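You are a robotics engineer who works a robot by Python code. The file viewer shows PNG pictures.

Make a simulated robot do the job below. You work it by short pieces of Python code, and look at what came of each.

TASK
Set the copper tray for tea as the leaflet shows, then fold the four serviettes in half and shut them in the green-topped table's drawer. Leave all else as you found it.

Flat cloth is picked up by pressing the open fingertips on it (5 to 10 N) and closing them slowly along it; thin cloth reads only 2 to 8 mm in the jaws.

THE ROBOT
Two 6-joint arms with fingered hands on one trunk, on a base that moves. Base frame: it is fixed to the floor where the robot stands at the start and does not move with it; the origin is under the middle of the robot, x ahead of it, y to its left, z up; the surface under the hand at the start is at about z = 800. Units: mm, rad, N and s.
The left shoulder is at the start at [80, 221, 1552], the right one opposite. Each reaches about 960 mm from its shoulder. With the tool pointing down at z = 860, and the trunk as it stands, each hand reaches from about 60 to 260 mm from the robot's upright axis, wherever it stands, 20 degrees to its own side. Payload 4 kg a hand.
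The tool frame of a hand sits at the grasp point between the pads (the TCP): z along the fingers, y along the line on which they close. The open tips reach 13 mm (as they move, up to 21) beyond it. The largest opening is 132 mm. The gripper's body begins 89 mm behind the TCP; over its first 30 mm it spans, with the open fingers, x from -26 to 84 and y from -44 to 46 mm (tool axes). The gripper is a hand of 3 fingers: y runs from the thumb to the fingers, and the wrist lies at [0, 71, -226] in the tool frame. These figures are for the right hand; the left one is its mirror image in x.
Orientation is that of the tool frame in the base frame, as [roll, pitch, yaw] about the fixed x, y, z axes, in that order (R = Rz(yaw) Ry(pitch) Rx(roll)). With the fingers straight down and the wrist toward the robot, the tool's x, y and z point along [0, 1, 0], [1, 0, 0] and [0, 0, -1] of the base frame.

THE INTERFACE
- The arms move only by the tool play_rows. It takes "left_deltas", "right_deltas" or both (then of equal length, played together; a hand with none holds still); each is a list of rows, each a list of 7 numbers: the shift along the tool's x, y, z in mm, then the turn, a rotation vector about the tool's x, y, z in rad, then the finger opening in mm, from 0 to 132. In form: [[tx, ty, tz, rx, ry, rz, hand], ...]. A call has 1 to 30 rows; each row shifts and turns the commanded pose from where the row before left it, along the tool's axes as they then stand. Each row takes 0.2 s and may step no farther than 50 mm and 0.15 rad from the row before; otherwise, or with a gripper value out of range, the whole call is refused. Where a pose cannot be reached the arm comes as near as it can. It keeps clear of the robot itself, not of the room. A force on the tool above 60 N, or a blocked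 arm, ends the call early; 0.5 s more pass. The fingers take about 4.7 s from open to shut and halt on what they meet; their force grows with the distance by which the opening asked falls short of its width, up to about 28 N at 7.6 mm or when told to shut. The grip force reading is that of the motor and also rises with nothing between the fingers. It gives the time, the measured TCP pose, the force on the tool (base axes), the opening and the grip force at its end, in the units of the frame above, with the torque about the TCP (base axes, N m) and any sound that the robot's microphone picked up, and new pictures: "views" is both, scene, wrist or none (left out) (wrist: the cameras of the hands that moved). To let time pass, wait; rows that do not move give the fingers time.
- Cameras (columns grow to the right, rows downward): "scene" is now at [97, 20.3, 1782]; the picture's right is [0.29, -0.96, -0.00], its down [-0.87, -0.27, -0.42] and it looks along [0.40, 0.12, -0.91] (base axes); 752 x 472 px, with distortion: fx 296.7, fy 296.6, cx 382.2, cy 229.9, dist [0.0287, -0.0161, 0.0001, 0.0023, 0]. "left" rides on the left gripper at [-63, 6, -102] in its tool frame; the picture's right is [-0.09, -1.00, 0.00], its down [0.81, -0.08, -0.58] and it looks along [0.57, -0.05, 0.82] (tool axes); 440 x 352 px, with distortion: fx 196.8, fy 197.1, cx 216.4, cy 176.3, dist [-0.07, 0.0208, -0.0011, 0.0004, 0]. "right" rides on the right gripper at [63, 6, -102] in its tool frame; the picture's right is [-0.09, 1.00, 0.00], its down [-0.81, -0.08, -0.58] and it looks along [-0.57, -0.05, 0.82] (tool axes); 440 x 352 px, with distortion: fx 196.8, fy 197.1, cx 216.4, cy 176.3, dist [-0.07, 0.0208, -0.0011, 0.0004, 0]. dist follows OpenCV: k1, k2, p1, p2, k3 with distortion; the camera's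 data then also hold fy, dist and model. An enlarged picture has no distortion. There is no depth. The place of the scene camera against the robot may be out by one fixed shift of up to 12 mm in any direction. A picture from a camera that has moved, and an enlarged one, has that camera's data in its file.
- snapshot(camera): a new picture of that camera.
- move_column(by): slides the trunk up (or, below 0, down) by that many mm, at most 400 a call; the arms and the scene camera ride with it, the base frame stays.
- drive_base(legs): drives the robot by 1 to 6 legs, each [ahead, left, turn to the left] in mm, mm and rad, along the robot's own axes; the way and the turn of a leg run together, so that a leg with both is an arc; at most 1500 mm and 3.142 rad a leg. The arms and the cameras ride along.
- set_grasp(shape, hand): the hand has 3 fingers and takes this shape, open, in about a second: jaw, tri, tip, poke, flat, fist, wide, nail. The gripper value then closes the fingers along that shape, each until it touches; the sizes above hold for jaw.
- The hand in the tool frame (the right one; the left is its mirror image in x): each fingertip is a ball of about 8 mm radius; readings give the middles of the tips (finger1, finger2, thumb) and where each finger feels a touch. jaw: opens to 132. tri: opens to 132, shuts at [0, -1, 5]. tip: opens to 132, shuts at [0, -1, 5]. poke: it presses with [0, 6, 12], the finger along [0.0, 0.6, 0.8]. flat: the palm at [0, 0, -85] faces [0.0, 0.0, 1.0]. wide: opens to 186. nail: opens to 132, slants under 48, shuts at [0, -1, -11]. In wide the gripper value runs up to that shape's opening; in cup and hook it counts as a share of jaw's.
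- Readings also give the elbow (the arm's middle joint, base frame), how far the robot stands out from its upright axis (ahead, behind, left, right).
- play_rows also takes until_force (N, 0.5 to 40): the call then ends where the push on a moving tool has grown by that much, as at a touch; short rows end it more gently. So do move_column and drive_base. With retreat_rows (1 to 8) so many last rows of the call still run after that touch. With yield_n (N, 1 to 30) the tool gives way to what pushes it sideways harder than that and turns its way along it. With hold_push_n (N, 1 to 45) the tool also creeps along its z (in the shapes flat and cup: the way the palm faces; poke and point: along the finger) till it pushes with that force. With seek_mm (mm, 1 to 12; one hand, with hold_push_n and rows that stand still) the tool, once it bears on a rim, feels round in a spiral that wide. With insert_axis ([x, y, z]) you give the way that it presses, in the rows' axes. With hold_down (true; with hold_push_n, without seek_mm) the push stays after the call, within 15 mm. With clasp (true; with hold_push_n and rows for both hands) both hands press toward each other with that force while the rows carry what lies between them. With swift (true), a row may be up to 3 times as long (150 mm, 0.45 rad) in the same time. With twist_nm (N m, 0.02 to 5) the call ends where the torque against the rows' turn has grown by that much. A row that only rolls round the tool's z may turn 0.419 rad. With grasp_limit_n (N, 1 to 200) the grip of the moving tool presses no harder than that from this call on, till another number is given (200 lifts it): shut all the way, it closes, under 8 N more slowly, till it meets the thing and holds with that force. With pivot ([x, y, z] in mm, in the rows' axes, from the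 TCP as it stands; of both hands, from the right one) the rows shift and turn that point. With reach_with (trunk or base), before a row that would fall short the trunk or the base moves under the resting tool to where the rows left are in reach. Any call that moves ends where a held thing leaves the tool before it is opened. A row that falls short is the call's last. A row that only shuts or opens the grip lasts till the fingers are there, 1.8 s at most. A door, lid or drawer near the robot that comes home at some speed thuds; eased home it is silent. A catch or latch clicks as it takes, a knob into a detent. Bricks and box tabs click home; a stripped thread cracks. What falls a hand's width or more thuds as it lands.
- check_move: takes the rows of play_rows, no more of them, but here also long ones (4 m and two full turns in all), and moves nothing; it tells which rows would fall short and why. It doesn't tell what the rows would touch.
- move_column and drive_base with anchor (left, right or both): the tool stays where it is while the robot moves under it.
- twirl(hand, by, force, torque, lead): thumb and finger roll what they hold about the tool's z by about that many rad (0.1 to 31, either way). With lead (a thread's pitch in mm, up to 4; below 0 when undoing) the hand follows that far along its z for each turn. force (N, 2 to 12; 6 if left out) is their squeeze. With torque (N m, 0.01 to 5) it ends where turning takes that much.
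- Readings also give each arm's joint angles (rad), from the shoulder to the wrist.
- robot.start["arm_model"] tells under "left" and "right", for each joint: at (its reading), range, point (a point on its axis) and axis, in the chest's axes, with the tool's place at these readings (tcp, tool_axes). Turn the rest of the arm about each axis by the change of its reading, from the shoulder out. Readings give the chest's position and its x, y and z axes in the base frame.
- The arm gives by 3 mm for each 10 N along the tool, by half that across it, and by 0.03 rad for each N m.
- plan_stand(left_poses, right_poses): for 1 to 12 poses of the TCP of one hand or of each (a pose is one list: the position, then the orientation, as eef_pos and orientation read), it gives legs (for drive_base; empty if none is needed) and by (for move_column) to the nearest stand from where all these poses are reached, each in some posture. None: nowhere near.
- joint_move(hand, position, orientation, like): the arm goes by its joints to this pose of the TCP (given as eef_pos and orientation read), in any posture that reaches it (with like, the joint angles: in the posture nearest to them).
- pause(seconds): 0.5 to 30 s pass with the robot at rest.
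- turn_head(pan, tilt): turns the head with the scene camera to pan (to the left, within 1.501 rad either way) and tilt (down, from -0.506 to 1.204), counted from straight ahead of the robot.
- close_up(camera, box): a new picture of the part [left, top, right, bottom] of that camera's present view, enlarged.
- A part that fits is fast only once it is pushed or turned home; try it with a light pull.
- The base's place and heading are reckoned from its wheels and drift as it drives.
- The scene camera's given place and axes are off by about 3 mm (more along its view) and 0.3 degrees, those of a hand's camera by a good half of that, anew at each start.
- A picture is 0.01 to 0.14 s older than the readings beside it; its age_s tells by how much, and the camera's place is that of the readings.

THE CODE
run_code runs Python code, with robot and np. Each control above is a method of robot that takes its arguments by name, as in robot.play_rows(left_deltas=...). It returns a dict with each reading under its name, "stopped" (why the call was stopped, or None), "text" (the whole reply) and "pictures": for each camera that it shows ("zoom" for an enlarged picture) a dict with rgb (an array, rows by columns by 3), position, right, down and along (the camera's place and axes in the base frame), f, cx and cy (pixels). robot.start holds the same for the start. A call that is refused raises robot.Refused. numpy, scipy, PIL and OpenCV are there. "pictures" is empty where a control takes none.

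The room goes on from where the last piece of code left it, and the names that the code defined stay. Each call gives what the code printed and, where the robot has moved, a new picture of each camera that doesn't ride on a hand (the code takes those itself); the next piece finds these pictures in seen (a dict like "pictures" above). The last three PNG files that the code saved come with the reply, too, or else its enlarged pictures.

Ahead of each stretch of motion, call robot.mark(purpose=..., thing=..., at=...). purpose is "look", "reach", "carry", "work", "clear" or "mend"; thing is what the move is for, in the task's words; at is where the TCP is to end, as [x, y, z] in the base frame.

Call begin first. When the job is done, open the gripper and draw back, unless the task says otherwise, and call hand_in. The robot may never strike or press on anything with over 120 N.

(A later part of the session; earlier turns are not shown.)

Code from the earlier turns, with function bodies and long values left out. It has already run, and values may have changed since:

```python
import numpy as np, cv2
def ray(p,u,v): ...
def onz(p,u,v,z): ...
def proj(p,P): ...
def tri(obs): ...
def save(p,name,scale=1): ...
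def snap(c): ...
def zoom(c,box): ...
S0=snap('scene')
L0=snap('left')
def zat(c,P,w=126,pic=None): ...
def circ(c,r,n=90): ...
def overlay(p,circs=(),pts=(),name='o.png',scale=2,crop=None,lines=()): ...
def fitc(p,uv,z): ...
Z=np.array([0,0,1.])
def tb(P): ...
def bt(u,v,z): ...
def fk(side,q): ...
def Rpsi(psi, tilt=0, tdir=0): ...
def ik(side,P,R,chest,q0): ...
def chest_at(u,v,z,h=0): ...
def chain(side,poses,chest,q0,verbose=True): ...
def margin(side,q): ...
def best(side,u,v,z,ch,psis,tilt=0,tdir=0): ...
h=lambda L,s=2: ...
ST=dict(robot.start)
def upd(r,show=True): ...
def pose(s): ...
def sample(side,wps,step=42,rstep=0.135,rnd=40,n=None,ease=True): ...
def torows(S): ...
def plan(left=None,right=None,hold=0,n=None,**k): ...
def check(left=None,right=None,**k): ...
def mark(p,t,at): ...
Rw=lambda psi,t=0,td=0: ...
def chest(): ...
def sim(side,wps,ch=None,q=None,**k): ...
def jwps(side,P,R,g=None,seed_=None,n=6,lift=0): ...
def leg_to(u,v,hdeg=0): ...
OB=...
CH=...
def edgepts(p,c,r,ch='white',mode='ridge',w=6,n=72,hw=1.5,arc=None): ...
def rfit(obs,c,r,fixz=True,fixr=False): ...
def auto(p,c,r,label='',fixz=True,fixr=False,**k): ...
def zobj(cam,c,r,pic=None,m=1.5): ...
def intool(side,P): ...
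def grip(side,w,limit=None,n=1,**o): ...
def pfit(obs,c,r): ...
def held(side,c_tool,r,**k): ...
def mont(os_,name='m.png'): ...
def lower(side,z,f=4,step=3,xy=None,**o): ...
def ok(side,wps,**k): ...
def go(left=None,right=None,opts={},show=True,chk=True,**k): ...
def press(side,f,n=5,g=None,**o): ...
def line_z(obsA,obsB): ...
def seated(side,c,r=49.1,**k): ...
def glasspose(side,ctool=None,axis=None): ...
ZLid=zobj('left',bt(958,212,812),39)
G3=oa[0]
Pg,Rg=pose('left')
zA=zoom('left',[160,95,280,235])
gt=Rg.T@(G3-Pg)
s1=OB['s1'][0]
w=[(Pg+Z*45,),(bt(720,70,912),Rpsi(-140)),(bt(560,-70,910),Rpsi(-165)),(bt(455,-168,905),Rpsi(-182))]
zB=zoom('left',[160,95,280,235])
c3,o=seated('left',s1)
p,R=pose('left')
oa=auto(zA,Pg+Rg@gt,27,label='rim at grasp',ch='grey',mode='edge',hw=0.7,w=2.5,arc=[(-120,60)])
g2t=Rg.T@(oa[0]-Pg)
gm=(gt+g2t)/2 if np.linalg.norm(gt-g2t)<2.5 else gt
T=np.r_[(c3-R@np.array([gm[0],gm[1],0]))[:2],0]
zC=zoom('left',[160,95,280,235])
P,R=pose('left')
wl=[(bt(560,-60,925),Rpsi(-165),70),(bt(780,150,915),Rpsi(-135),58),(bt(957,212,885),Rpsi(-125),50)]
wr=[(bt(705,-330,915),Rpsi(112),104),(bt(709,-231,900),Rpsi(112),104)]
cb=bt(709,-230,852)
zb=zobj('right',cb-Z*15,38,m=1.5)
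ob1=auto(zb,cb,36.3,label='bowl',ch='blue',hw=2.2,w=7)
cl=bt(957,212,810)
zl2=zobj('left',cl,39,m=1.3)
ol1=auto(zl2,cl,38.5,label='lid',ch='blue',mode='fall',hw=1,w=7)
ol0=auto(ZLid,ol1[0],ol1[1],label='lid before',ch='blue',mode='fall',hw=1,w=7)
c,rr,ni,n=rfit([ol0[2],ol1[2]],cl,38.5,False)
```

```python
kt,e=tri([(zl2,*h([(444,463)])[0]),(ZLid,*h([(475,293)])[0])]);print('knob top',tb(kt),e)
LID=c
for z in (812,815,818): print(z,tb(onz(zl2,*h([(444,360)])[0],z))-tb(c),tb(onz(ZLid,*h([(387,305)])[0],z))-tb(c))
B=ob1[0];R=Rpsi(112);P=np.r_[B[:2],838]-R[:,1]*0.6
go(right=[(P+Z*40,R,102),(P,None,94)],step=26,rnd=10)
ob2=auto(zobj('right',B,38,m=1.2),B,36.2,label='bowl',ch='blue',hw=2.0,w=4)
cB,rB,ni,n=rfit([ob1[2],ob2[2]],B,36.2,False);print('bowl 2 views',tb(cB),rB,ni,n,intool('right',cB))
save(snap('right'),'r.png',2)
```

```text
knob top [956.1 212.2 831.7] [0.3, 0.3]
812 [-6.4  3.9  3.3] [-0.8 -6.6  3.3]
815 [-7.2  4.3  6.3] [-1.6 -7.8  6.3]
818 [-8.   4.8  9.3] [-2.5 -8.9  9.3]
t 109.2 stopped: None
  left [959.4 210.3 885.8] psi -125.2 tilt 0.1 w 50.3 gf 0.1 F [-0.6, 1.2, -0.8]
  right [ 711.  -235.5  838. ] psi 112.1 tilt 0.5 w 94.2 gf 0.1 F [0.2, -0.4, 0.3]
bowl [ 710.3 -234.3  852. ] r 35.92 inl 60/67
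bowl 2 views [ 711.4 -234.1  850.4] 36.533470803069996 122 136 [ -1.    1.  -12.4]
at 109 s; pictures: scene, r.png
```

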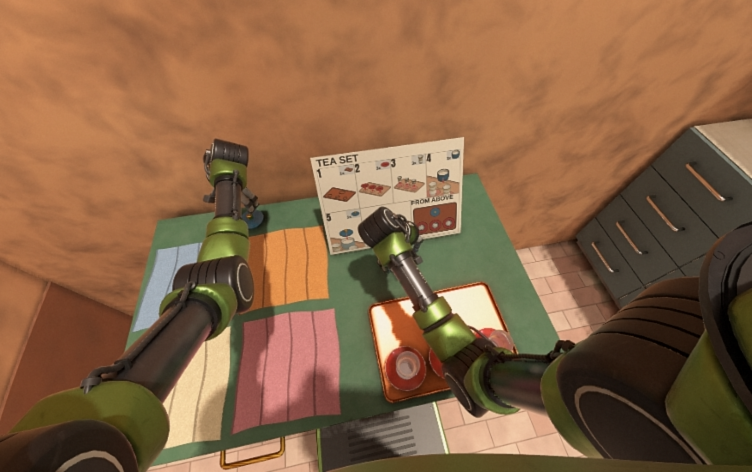

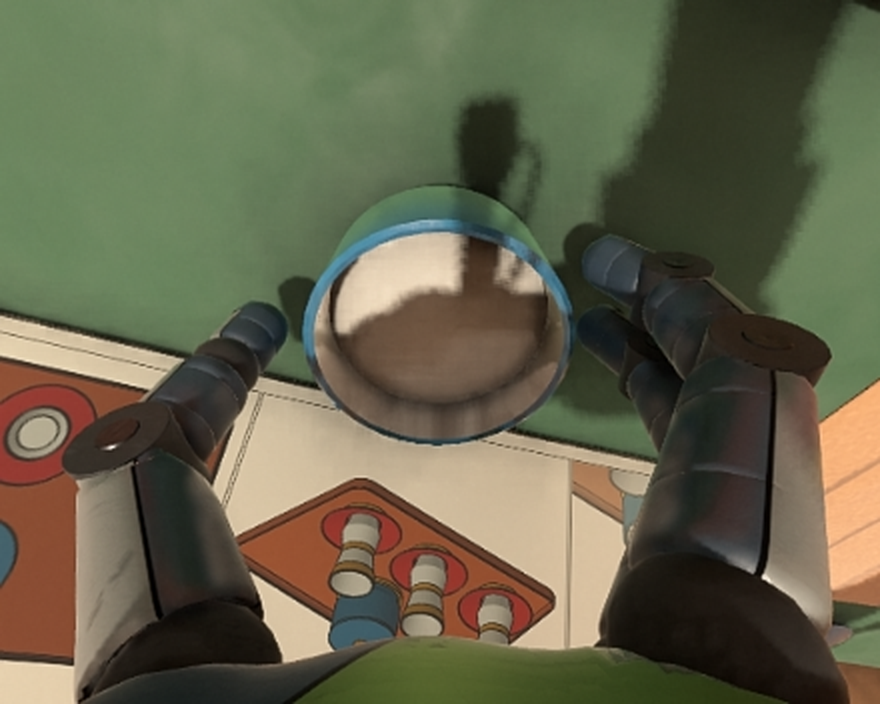

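```python
r=grip('right',60,limit=12,n=2)
Pg,Rg=pose('right');zA=zoom('right',[140,80,300,235])
rb=OB['rb'][0]
w=[(Pg+Z*42,),(bt(592,-275,882),Rpsi(112))]
print(ok('right',w+[(np.r_[rb[:2],868],),(np.r_[rb[:2],840],)]))
mark('carry','sugar bowl',np.r_[rb[:2],843])
go(right=w,step=28,rnd=22)
zB=zoom('right',[140,80,300,235]);save(np.hstack([zA['rgb'],zB['rgb']]),'z.png',1.5)
off,oh=held('right',[-1,1,-12.4],rB,ch='blue',hw=2.0,w=4)
a=auto(zobj('right',*OB['rb']),*OB['rb'],label='rb',ch='g',hw=3,w=7)
mont([oh,a]);save(snap('right'),'r.png',2)
```

```text
t 110.5 stopped: None
  left [959.6 210.1 885.8] psi -125.2 tilt 0.1 w 50.3 gf 0.0 F [-0.7, 1.3, -0.7]
  right [ 710.9 -235.7  837.5] psi 112.1 tilt 0.5 w 69.0 gf 12.3 F [0.0, -0.4, 0.4]
  | right_touch: [[9.0, 38.0, 4.1], [-11.3, 40.0, 3.6], [-0.1, -36.5, 3.3]]
[[11.8, 42.1, 5.5], [-12.1, 45.0, 5.4], [-0.9, -41.8, 3.5]]
every row is in reach
t 112.5 stopped: None
  left [959.7 210.4 885.7] psi -125.2 tilt 0.1 w 50.3 gf 0.1 F [-0.7, 1.2, -0.8]
  right [ 592.3 -275.2  882.6] psi 111.7 tilt 0.3 w 69.0 gf 12.3 F [0.2, 0.0, -1.9]
  | right_touch: [[9.3, 36.7, 4.0], [-11.0, 39.6, 4.3], [-0.1, -36.9, 4.0]]
held [ 593.4 -274.4  895. ] r 36.43 inl 51/59
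held 3d [ 593.3 -274.6  895.8] lean [ 1.5 -0.5] 53 59 in tool [ -1.1   0.3 -13.2] offset [ 0.9  0.6 13.2]
rb [ 540.7 -294.1  808. ] r 37.95 inl 28/34
at 113 s; pictures: scene, z.png, m.png, r.png
```

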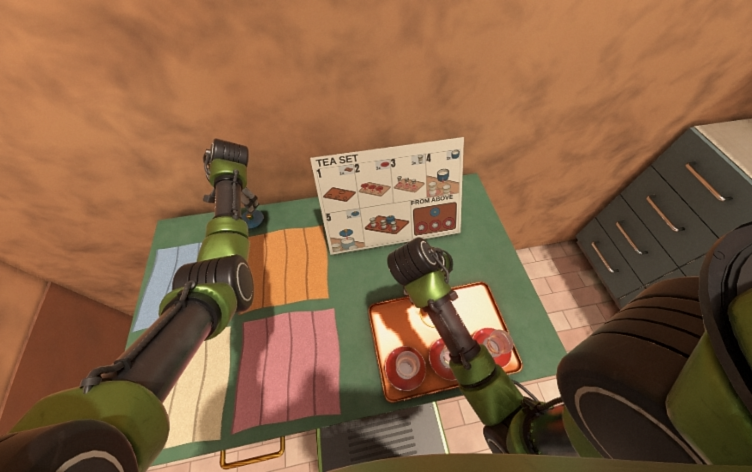

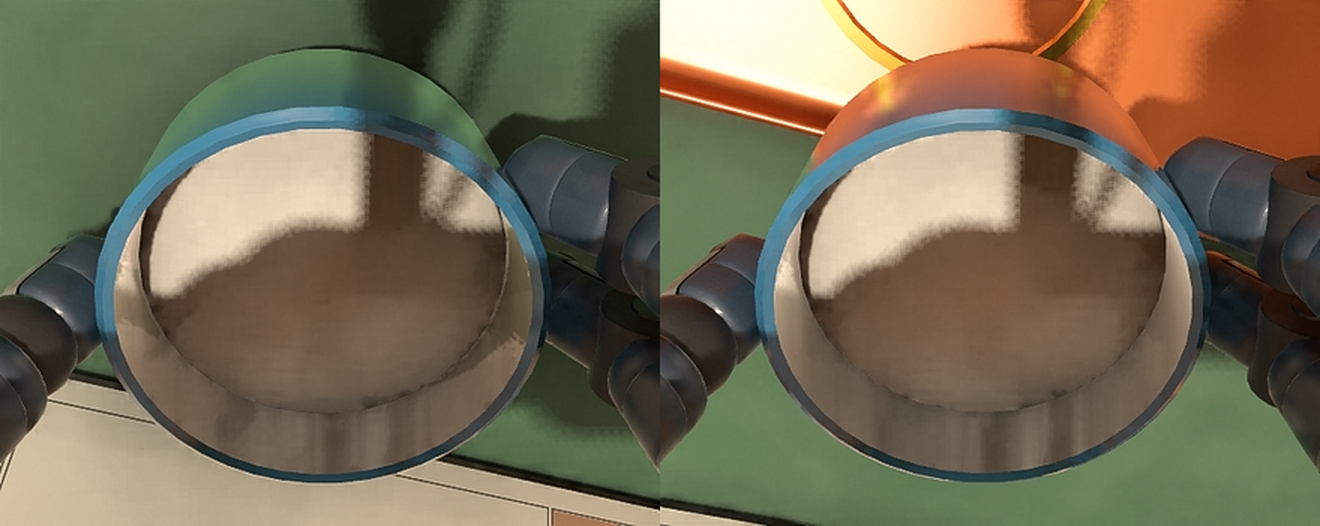

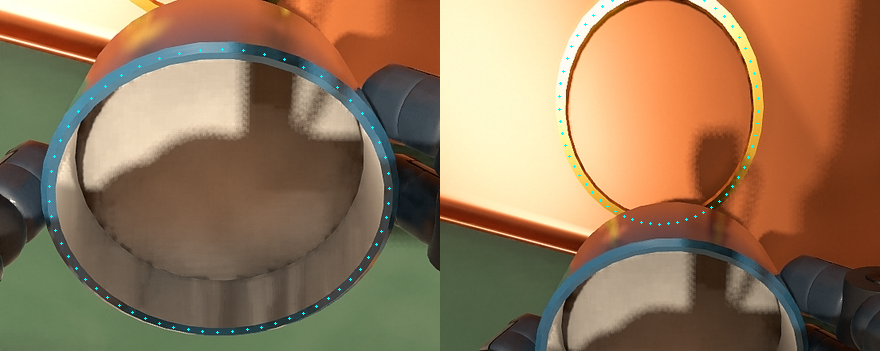

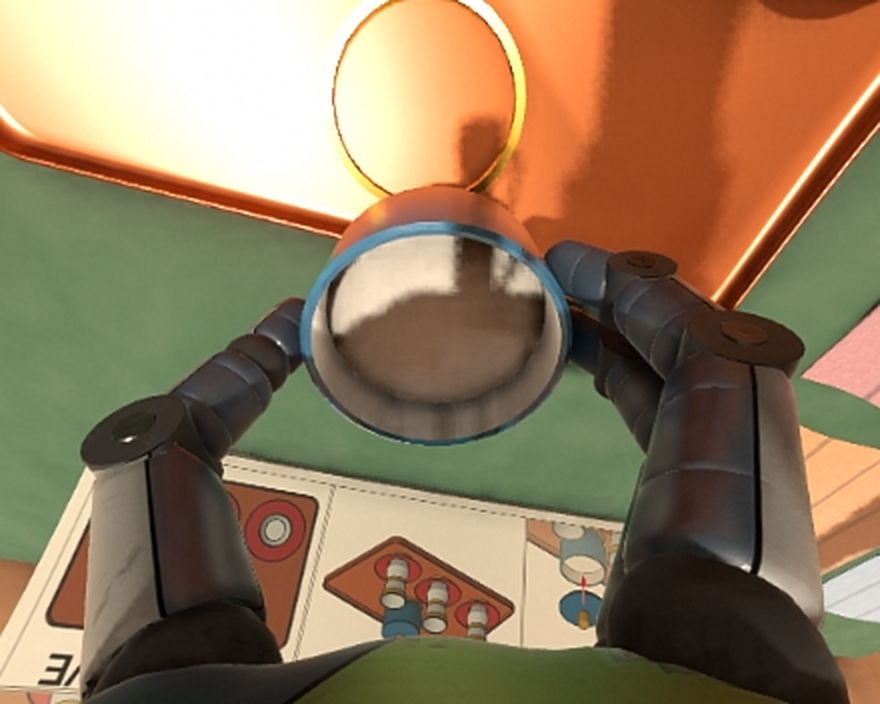

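```python
OB['rb']=(a[0],37.8);T=bt(540.5,-294.8,0)
go(right=[(T+Z*870,Rpsi(112)),(T+Z*852,)],step=26,rnd=12)
r=lower('right',839,xy=T,f=3.5,step=2)
zC=zoom('right',[140,80,300,235]);save(np.hstack([zB['rgb'],zC['rgb']]),'z.png',1.5)
```

```text
t 113.8 stopped: None
  left [959.8 210.4 885.8] psi -125.2 tilt 0.1 w 50.3 gf 0.1 F [-0.9, 0.7, -0.6]
  right [ 540.4 -295.   852.2] psi 112.2 tilt 0.1 w 69.0 gf 12.3 F [-0.1, -0.6, -1.7]
  | right_touch: [[8.9, 37.1, 4.7], [-11.2, 40.4, 4.0], [0.3, -36.3, 3.6]]
t 115.9 stopped: stopped in row 7 (right hand): the force on the tool changed by as much as was asked; the commanded pose now lies on the row's line, as far along as the tool got
  left [959.5 210.3 886. ] psi -125.2 tilt 0.1 w 50.3 gf 0.0 F [-0.8, 0.6, -0.8]
  right [ 540.5 -295.3  842.4] psi 112.1 tilt 0.1 w 68.7 gf 11.9 F [0.0, -0.7, -0.8]
  | right_touch: [[8.9, 37.3, 3.5], [-10.8, 39.9, 3.8], [0.0, -36.4, 3.9]]
at 116 s; pictures: scene, z.png
```

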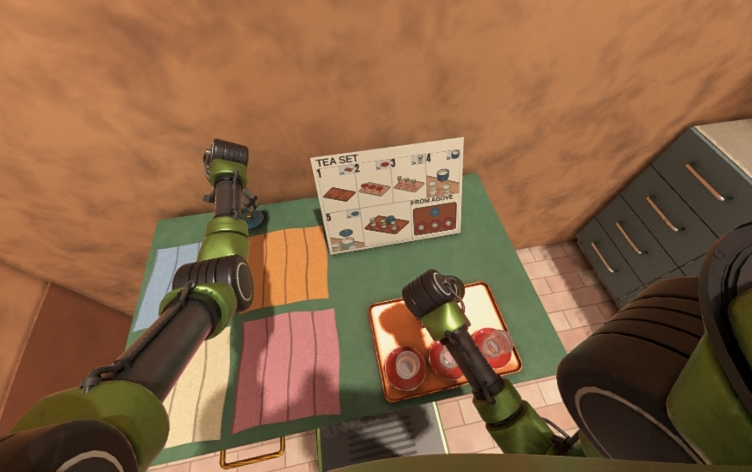

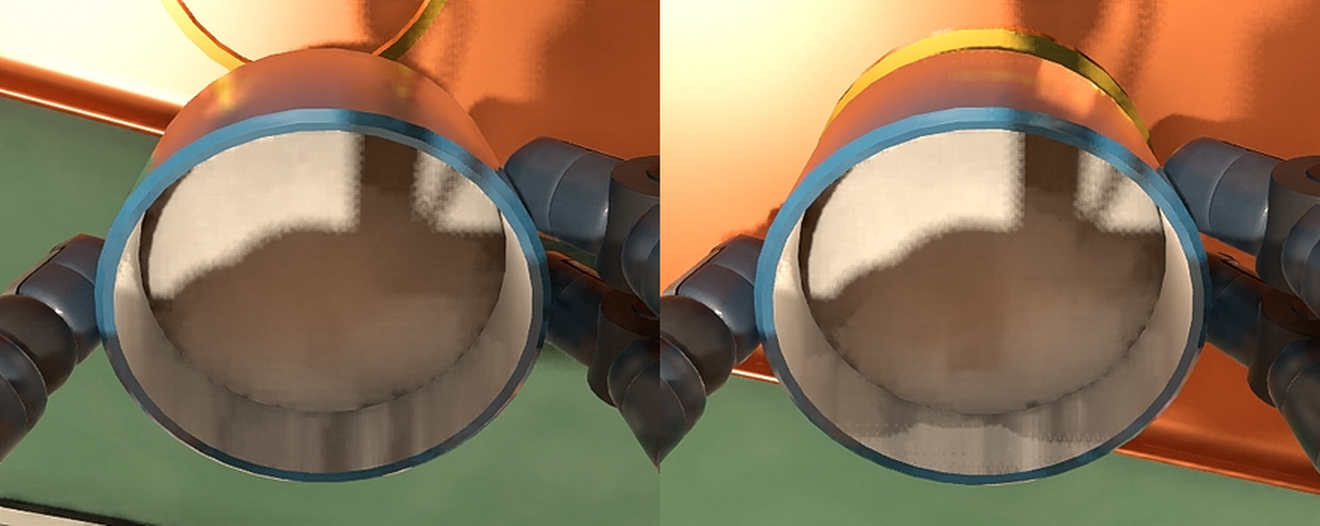

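```python
P,R=pose('right');mark('clear','sugar bowl',bt(620,-500,935))
r=grip('right',96,n=1)
cB2,o=seated('right',np.r_[OB['rb'][0][:2],855],r=rB,ch='blue') if False else (None,None)
ob3=auto(zobj('right',np.r_[OB['rb'][0][:2],855.2],38,m=1.2),np.r_[OB['rb'][0][:2],855.2],rB,label='bowl set',ch='blue',hw=2.0,w=4)
print(pfit([ob3[2]],ob3[0],rB))
Rl=Rpsi(-125);PL_=np.r_[LID[:2],830.8]-Rl[:,1]*2.5
wr=[(P+Z*55,None,98),(bt(570,-380,930),Rpsi(105),95),(bt(620,-500,935),Rpsi(95),90)]
wl=[(PL_+Z*30,Rl,44),(PL_,None,38)]
mark('reach','sugar bowl lid',PL_)
go(left=wl,right=wr,rnd=20)
save(zoom('left',[140,80,300,235]),'z.png',2)
```

```text
t 117.0 stopped: None
  left [959.4 210.4 886. ] psi -125.2 tilt 0.1 w 50.3 gf 0.1 F [-0.9, 0.4, -1.0]
  right [ 540.5 -295.   841.9] psi 112.2 tilt 0.1 w 95.2 gf 0.1 F [0.2, -0.5, -0.2]
[[12.2, 54.6, 6.1], [-12.1, 55.8, 5.8], [-0.1, -57.0, 3.9]]
bowl set [ 541.6 -294.3  855.2] r 36.56 inl 65/65
(array([ 482.9, -383. ,  855. ]), array([-0.6,  0.3]), 65, 65)
t 119.4 stopped: None
  left [957.5 214.  830.8] psi -125.2 tilt 0.1 w 38.1 gf 0.1 F [-0.2, 0.6, -0.5]
  right [ 619.7 -499.8  936.2] psi 94.9 tilt 0.2 w 92.1 gf 0.1 F [-0.3, 0.0, 0.1]
at 119 s; pictures: scene, z.png
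```

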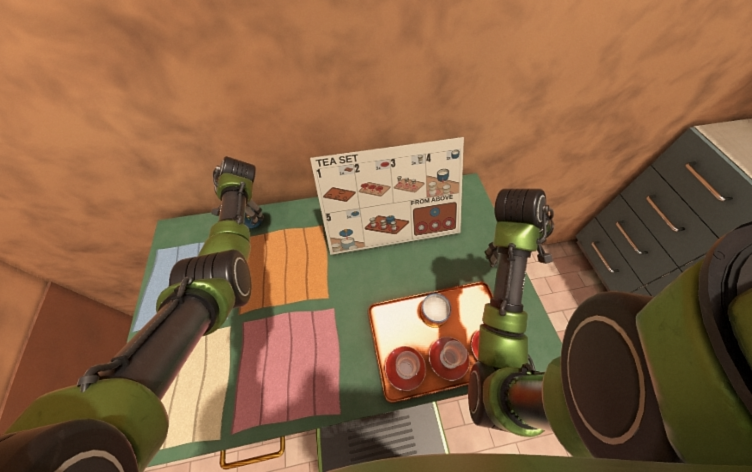

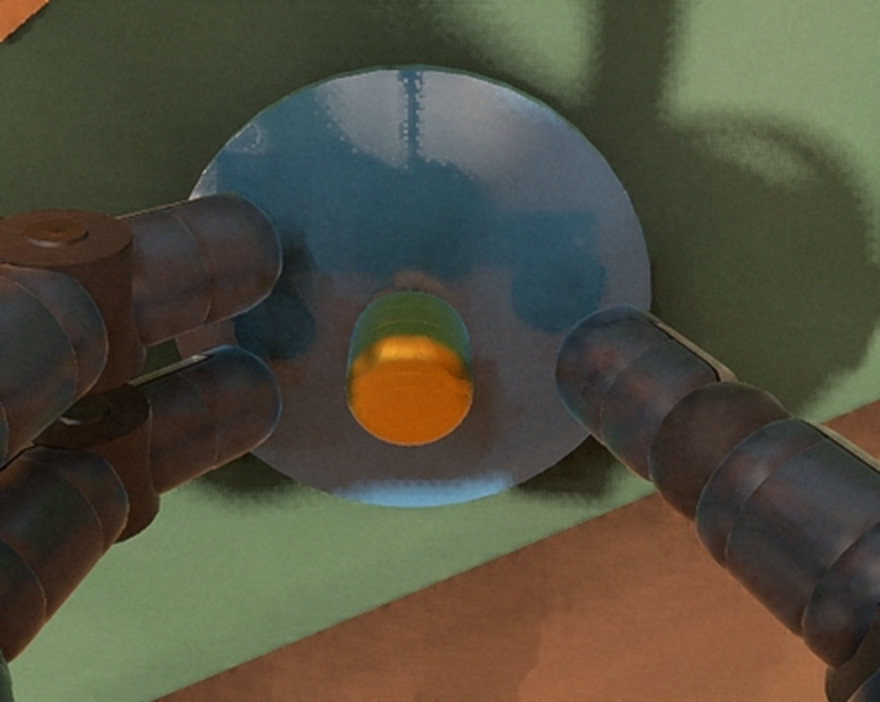

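```python
BOWL=ob3[0]
r=grip('left',0,limit=8,n=3)
Pg,Rg=pose('left');zA=zoom('left',[140,80,300,235]);save(zA,'z.png',2)
ol=auto(zA,LID,38.1,label='lid',ch='blue',mode='fall',hw=1,w=4);print(pfit([ol[2]],ol[0],38.1),intool('left',ol[0]))
```

```text
t 121.9 stopped: None
  left [957.7 213.9 830.8] psi -125.2 tilt 0.1 w 8.5 gf 5.6 F [-0.2, 0.8, -0.3]
  right [ 620.  -499.9  936.1] psi 94.9 tilt 0.3 w 92.1 gf 0.0 F [-0.1, 0.0, 0.0]
  | left_touch: [[-4.1, 3.6, 3.4], [8.7, 8.6, 4.5], [1.8, -7.4, 4.1]]
[[-12.1, 4.9, 4.3], [11.6, 14.0, 4.9], [0.0, -14.5, 3.6]]
lid [956.2 212.2 808.7] r 38.28 inl 41/47
(array([978.6,  44.8, 808.1]), array([-1.1,  0.3]), 40, 47) [-0.2  2.3 22.1]
at 122 s; pictures: scene, z.png
```

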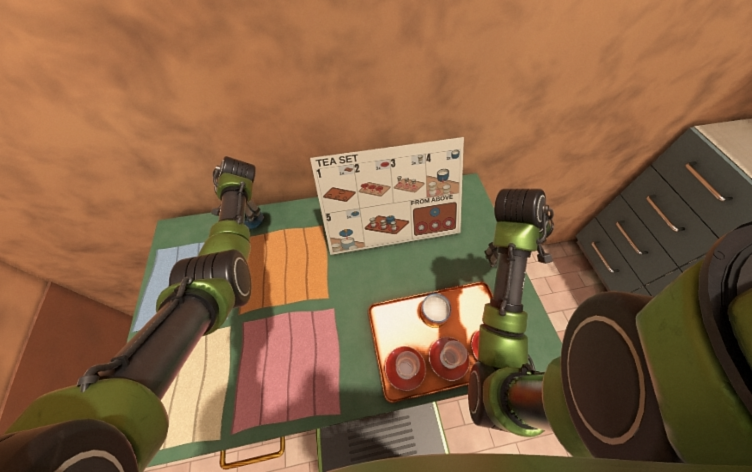

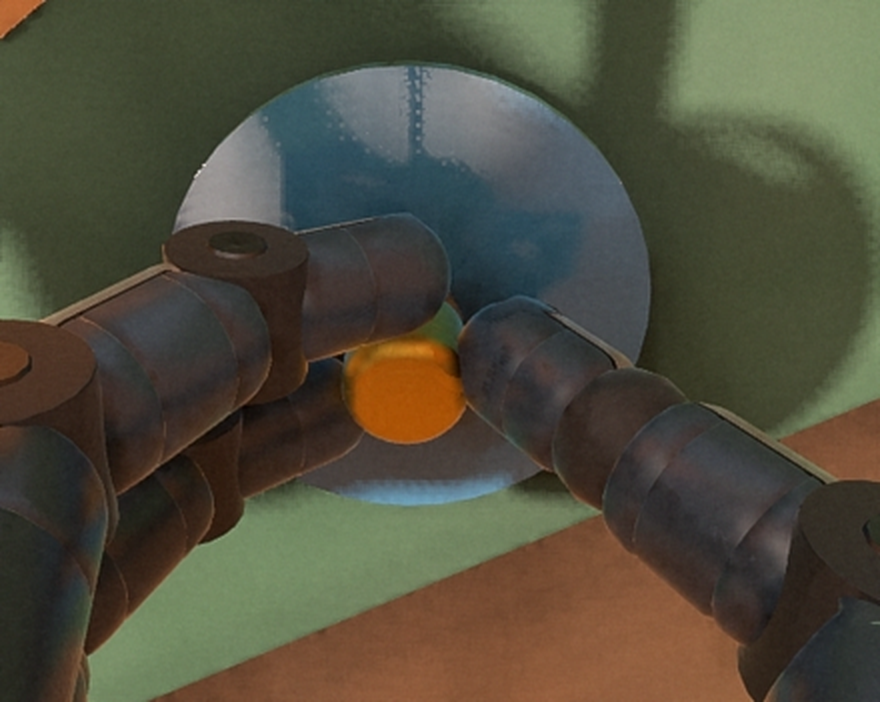

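```python
w=[(Pg+Z*70,),(bt(740,130,915),Rpsi(-140)),(bt(610,-110,920),Rpsi(-168)),(bt(556,-228,918),Rpsi(-182))]
print(ok('left',w+[(np.r_[BOWL[:2],905],),(np.r_[BOWL[:2],877],)]))
mark('carry','sugar bowl lid',np.r_[BOWL[:2],880])
go(left=w,step=38,rnd=30)
zB=zoom('left',[140,80,300,235]);save(np.hstack([zA['rgb'],zB['rgb']]),'z.png',1.5);print(ST['left_touch'])
save(snap('left'),'l.png',2)
```

```text
every row is in reach
t 127.3 stopped: None
  left [ 557.8 -229.1  918.8] psi 178.2 tilt 0.0 w 8.8 gf 8.0 F [-0.9, 0.9, -1.2]
  right [ 620.  -500.6  935.8] psi 94.9 tilt 0.2 w 92.1 gf 0.0 F [0.2, -0.1, -0.2]
  | left_touch: [[-6.1, 1.3, 2.9], [9.7, 8.6, 5.1], [2.0, -6.4, 4.5]]
[[-6.1, 1.3, 2.9], [9.7, 8.6, 5.1], [2.0, -6.4, 4.5]]
at 127 s; pictures: scene, z.png, l.png
```

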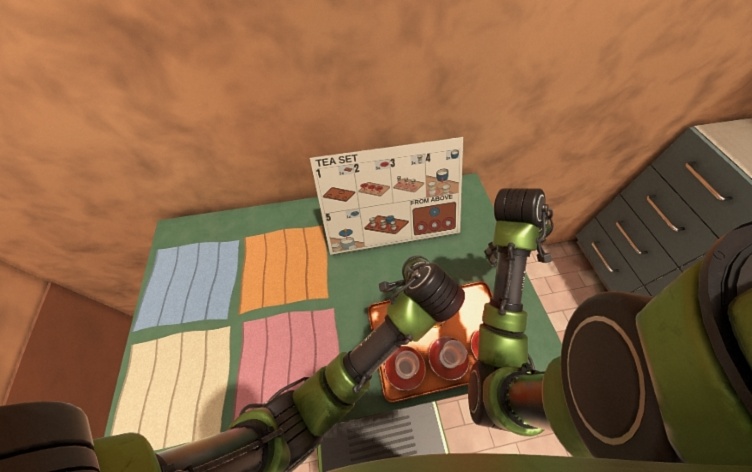

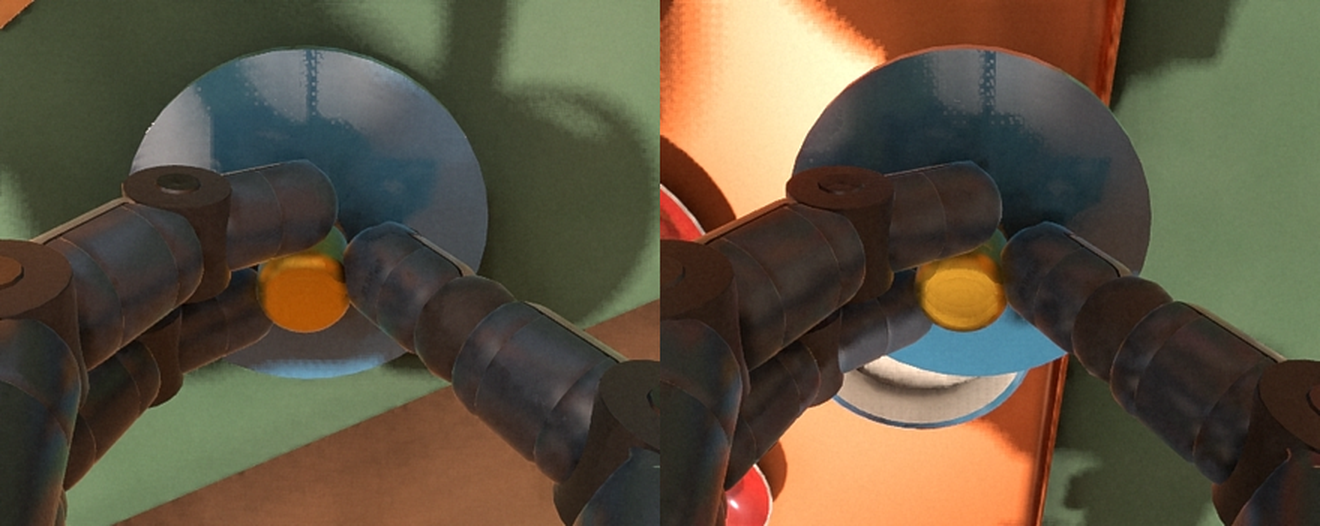

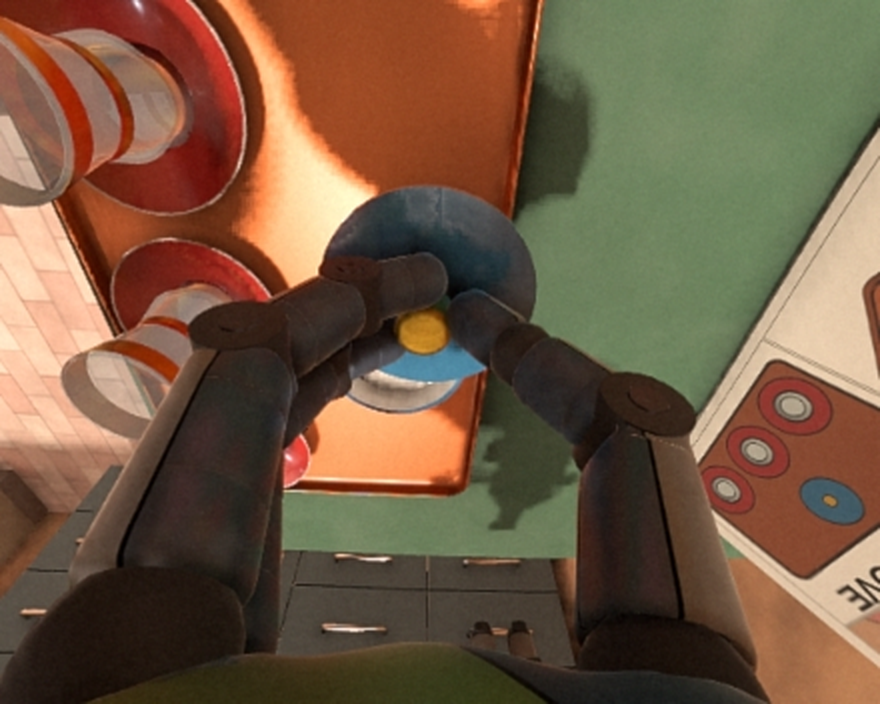

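```python
p,R=pose('left')
CH['nred']=lambda im:-im[...,0]
cl=p+R@np.array([-0.2,2.3,22.1])
ol=auto(zB,cl,38.1,label='lid',ch='lum',mode='edge',hw=0.8,w=2.5,arc=[(-10,150),(-110,-55)]);print(pfit([ol[2]],ol[0],38.1),intool('left',ol[0]))
zbw=zoom('left',[160,155,250,227])
ob=auto(zbw,BOWL+bt(-1,5,0),rB,label='bowl',ch='blue',hw=2.0,w=6,arc=[(-140,-40)],fixr=True)
s1f=auto(zobj('left',*OB['s1']),bt(421,-177,825),49.1,label='s1',hw=1.2,w=6,arc=[(-90,60)],fixr=True)
s2f=auto(zobj('left',*OB['s2']),bt(421,-289,825),49.1,label='s2',hw=1.2,w=6,arc=[(30,170)],fixr=True)
save(np.hstack([overlay(o[2][0],[o[:2]],name=None,scale=2) for o in (ol,ob)]),'m.png');mont([s1f,s2f],'z.png')
```

```text
lid [ 554.5 -228.9  896.7] r 38.13 inl 32/42
(array([ 506.7, -321. ,  895.7]), array([-3.2,  1. ]), 34, 42) [-0.1  3.3 22.1]
bowl [ 540.3 -287.5  855.2] r 36.53 inl 20/20
s1 [ 421.1 -176.6  825. ] r 49.10 inl 26/26
s2 [ 421.3 -288.   825. ] r 49.10 inl 28/28
at 127 s; pictures: m.png, z.png
```

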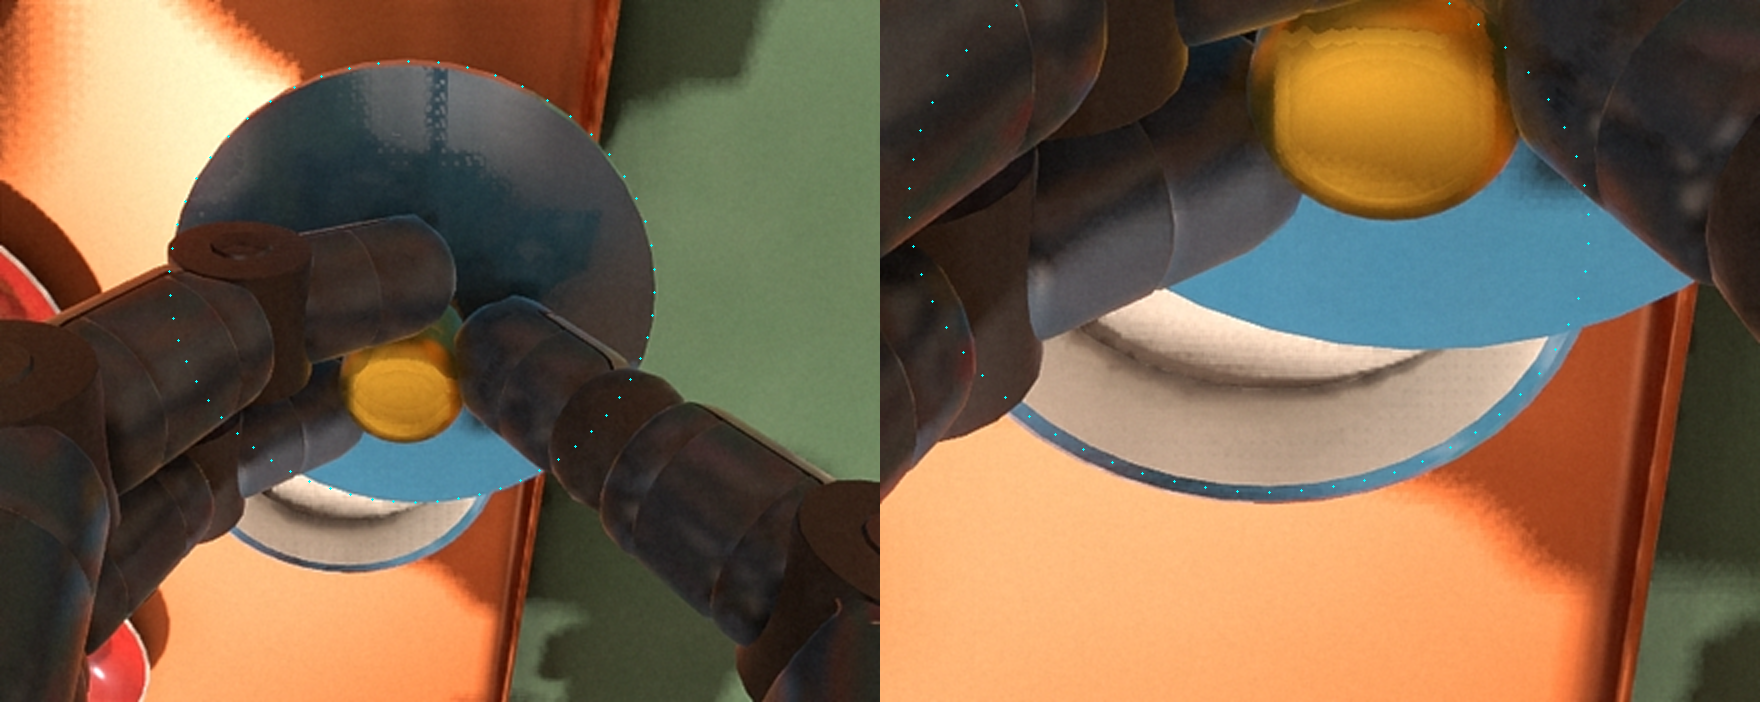

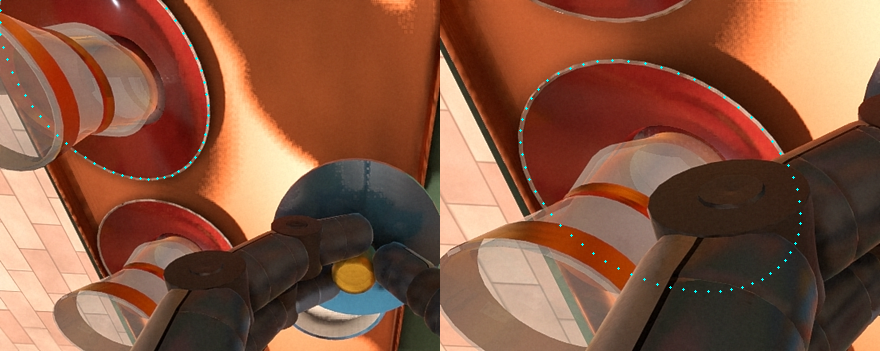

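```python
r=robot.snapshot(camera='left');print(r.keys())
pc=r['pictures']['left'];p,R=pose('left')
print('cam in tool now',R.T@(pc['position']-p),' at grasp',Rg.T@(zA['position']-Pg),' zB',R.T@(zB['position']-p))
```

```text
dict_keys(['stopped', 'text', 'taken', 'pictures'])
cam in tool now [ -64.1    7.2 -102.5]  at grasp [ -64.8    5.7 -102.4]  zB [ -64.1    7.2 -102.5]
at 127 s; pictures: none, as the robot has not moved
```

```python
BL=bt(540.5,-287.1,855.2);R=Rpsi(-182)
T=np.r_[(BL-R@np.array([-0.2,2.5,0]))[:2],0]
go(left=[(T+Z*906,R),(T+Z*891,)],step=24,rnd=12)
pc=snap('left');print('cam in tool',pose('left')[1].T@(pc['position']-pose('left')[0]))
r=lower('left',877.5,xy=T,f=3,step=2)
zC=zoom('left',[140,80,300,235]);save(np.hstack([zB['rgb'],zC['rgb']]),'z.png',1.5)
```

```text
t 128.8 stopped: None
  left [ 542.9 -287.3  891. ] psi 178.2 tilt 0.0 w 8.5 gf 8.2 F [-0.7, 0.6, -0.6]
  right [ 620.  -500.5  935.8] psi 94.9 tilt 0.2 w 92.1 gf 0.1 F [-0.1, 0.2, 0.0]
  | left_touch: [[-4.9, 2.5, 4.0], [8.8, 9.2, 4.9], [2.1, -7.2, 4.7]]
cam in tool [ -64.     7.1 -102.5]
t 130.5 stopped: None
  left [ 543.3 -287.4  879.1] psi 178.2 tilt 0.0 w 8.5 gf 8.1 F [-0.6, 0.8, 2.2]
  right [ 619.9 -500.6  935.9] psi 94.9 tilt 0.2 w 92.1 gf 0.0 F [0.1, -0.2, -0.2]
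  | left_touch: [[-5.4, 2.1, 4.0], [8.4, 9.2, 4.5], [2.0, -7.1, 3.6]]
at 130 s; pictures: scene, z.png
```

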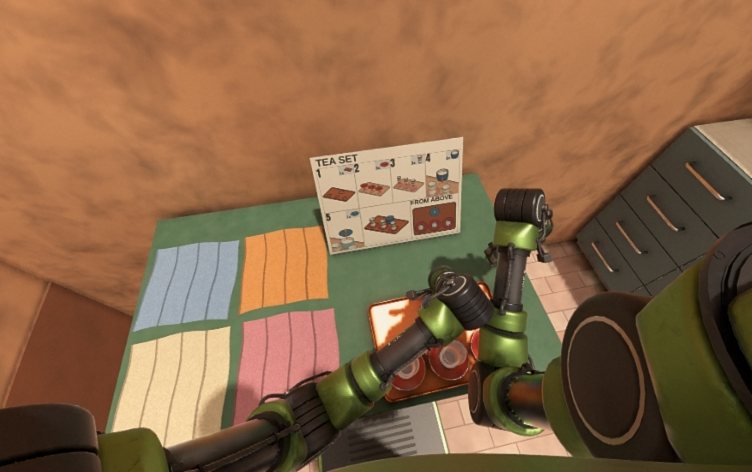

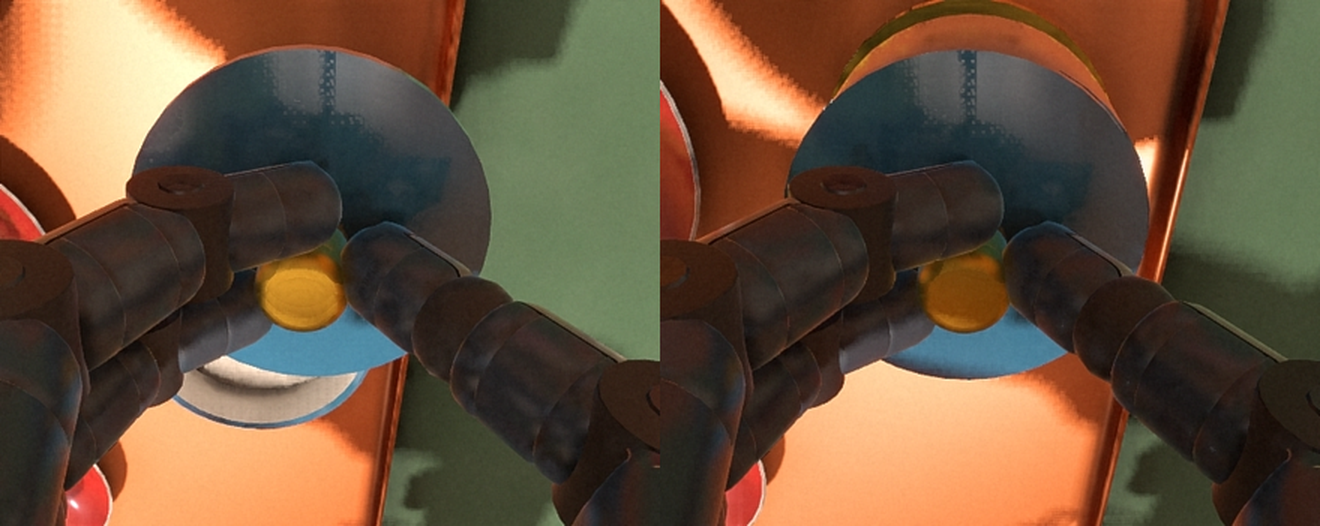

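```python
P,R=pose('left');mark('clear','sugar bowl lid',bt(620,-20,950))
r=grip('left',36,n=1)
zC=zoom('left',[140,80,300,235]);cl=np.r_[BL[:2],858]
ol=auto(zC,cl,38.1,label='lid set',ch='lum',mode='edge',hw=0.8,w=2.5,arc=[(-10,150),(-130,-45)]);c_,tl,ni,n=pfit([ol[2]],ol[0],38.1);print(tb(c_),tl,ni,n)
save(zC,'z.png',2)
for z in (0,400,600,800):
    print(z,'teal',[tb(onz(S0,*x,z))[:2] for x in [(222,335),(245,353),(212,352)]],'wood',[tb(onz(S0,*x,z))[:2] for x in [(235,328),(270,348),(310,356)]])
for z in (0,400,600,700): print(z,'L0',[tb(onz(L0,*h([x])[0],z))[:2] for x in [(778,592),(880,520),(880,612)]])
save(S0['rgb'][280:400,180:360],'a.png',6);save(L0['rgb'][170:352,260:440],'b.png',5)
```

```text
t 131.7 stopped: None
  left [ 543.2 -287.2  877.9] psi 178.2 tilt 0.0 w 36.4 gf 0.2 F [-0.3, 0.7, 0.3]
  right [ 620.  -500.7  935.8] psi 94.9 tilt 0.2 w 92.1 gf 0.0 F [0.0, -0.1, -0.1]
[[-12.6, 25.2, 4.7], [12.2, 25.5, 5.2], [0.0, -27.6, 4.2]]
lid set [ 539.5 -287.4  858. ] r 38.09 inl 28/41
[ 539.5 -287.3  859.2] [ 0.5 -1.7] 26 41
0 teal [array([-168.6,  922.7]), array([-185.2,  747.7]), array([-263.2,  913.4])] wood [array([-105.6,  881.5]), array([-102.1,  640. ]), array([-35.9, 419.2])]
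400 teal [array([-110.1,  723.8]), array([-123. ,  588.1]), array([-183.4,  716.6])] wood [array([-61.2, 691.9]), array([-58.5, 504.6]), array([ -7.2, 333.4])]
600 teal [array([-80.8, 624.4]), array([-91.8, 508.3]), array([-143.6,  618.2])] wood [array([-39. , 597.1]), array([-36.7, 436.9]), array([  7.2, 290.4])]
800 teal [array([-51.6, 524.9]), array([-60.7, 428.5]), array([-103.7,  519.8])] wood [array([-16.9, 502.3]), array([-14.9, 369.2]), array([ 21.5, 247.5])]
0 L0 [array([-2084.2,  2055. ]), array([-1979.6,  1329.2]), array([-2923.1,  2125.7])]
400 L0 [array([-1029.4,  1327.6]), array([-968.5,  905.1]), array([-1517.7,  1368.8])]
600 L0 [array([-502.,  964.]), array([-462.9,  693. ]), array([-815.1,  990.4])]
700 L0 [array([-238.2,  782.2]), array([-210.1,  587. ]), array([-463.8,  801.2])]
at 132 s; pictures: scene, z.png, a.png, b.png
```

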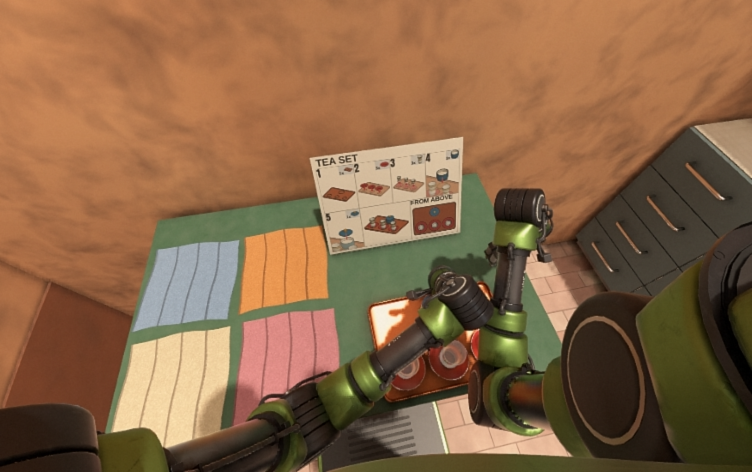

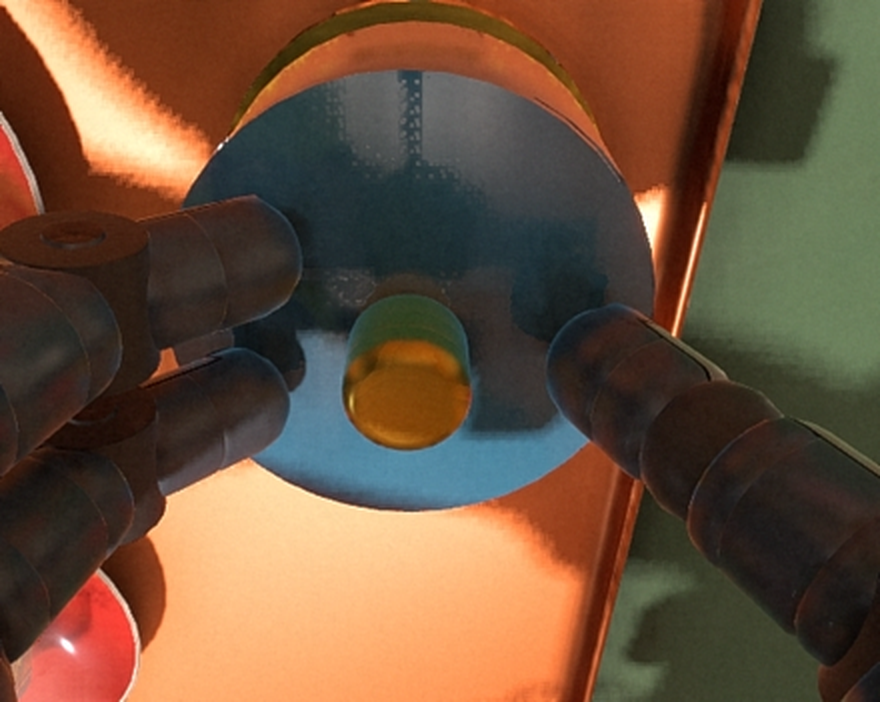

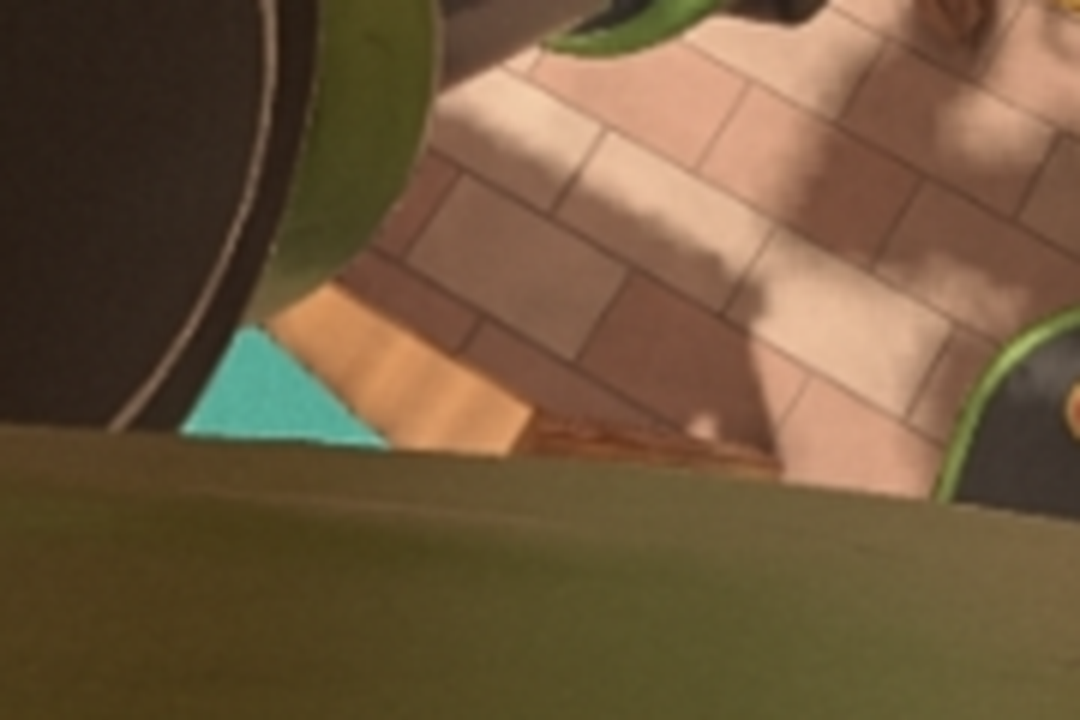

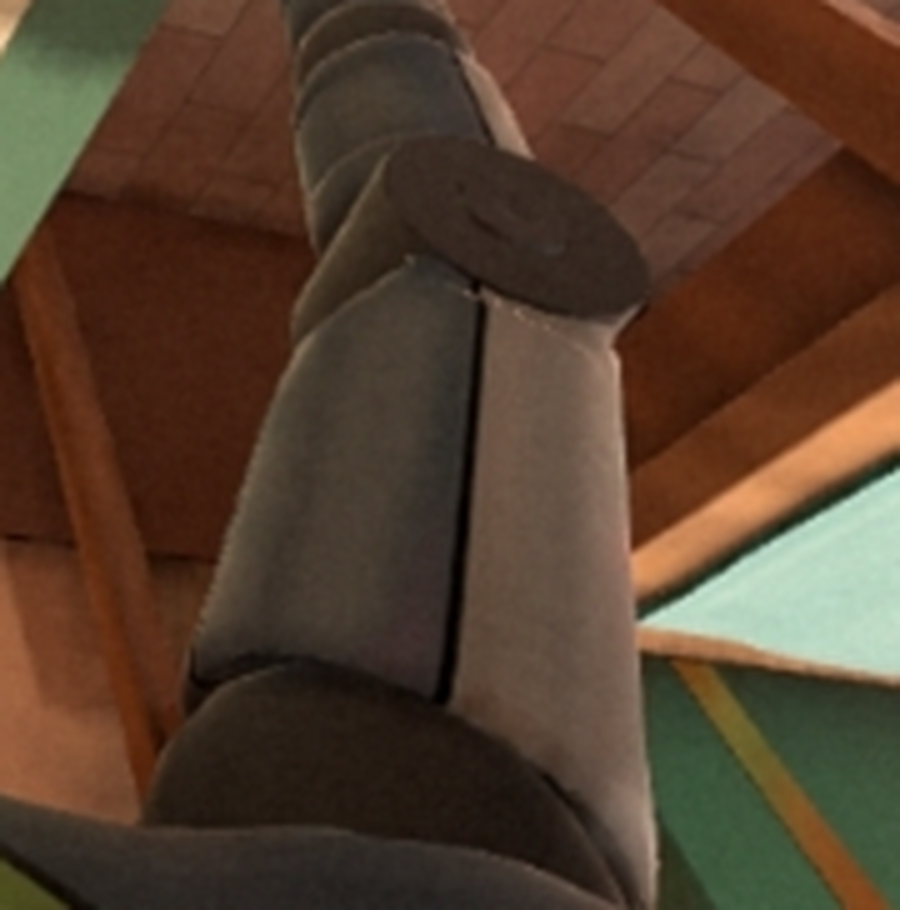

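```python
P,R=pose('left')
go(left=[(P+Z*50,None,44),(bt(600,-120,945),Rpsi(-175),52),(bt(640,60,950),Rpsi(-170),56)],rnd=25)
S3=snap('scene');zt=zoom('scene',[355,270,535,415]);save(zt,'z.png',1.5)
mark('look','room for the base beside the other table',pose('left')[0])
r=upd(robot.turn_head(pan=1.45,tilt=0.95),False);S4=r['pictures']['scene'];save(S4,'s.png',2)
```

```text
t 134.4 stopped: None
  left [641.   60.2 949.5] psi -170.5 tilt 0.2 w 55.1 gf 0.1 F [-1.1, 0.3, -0.3]
  right [ 620.  -500.1  936. ] psi 94.9 tilt 0.2 w 92.1 gf 0.1 F [0.0, -0.3, -0.1]
at 137 s; pictures: scene, z.png, s.png
```

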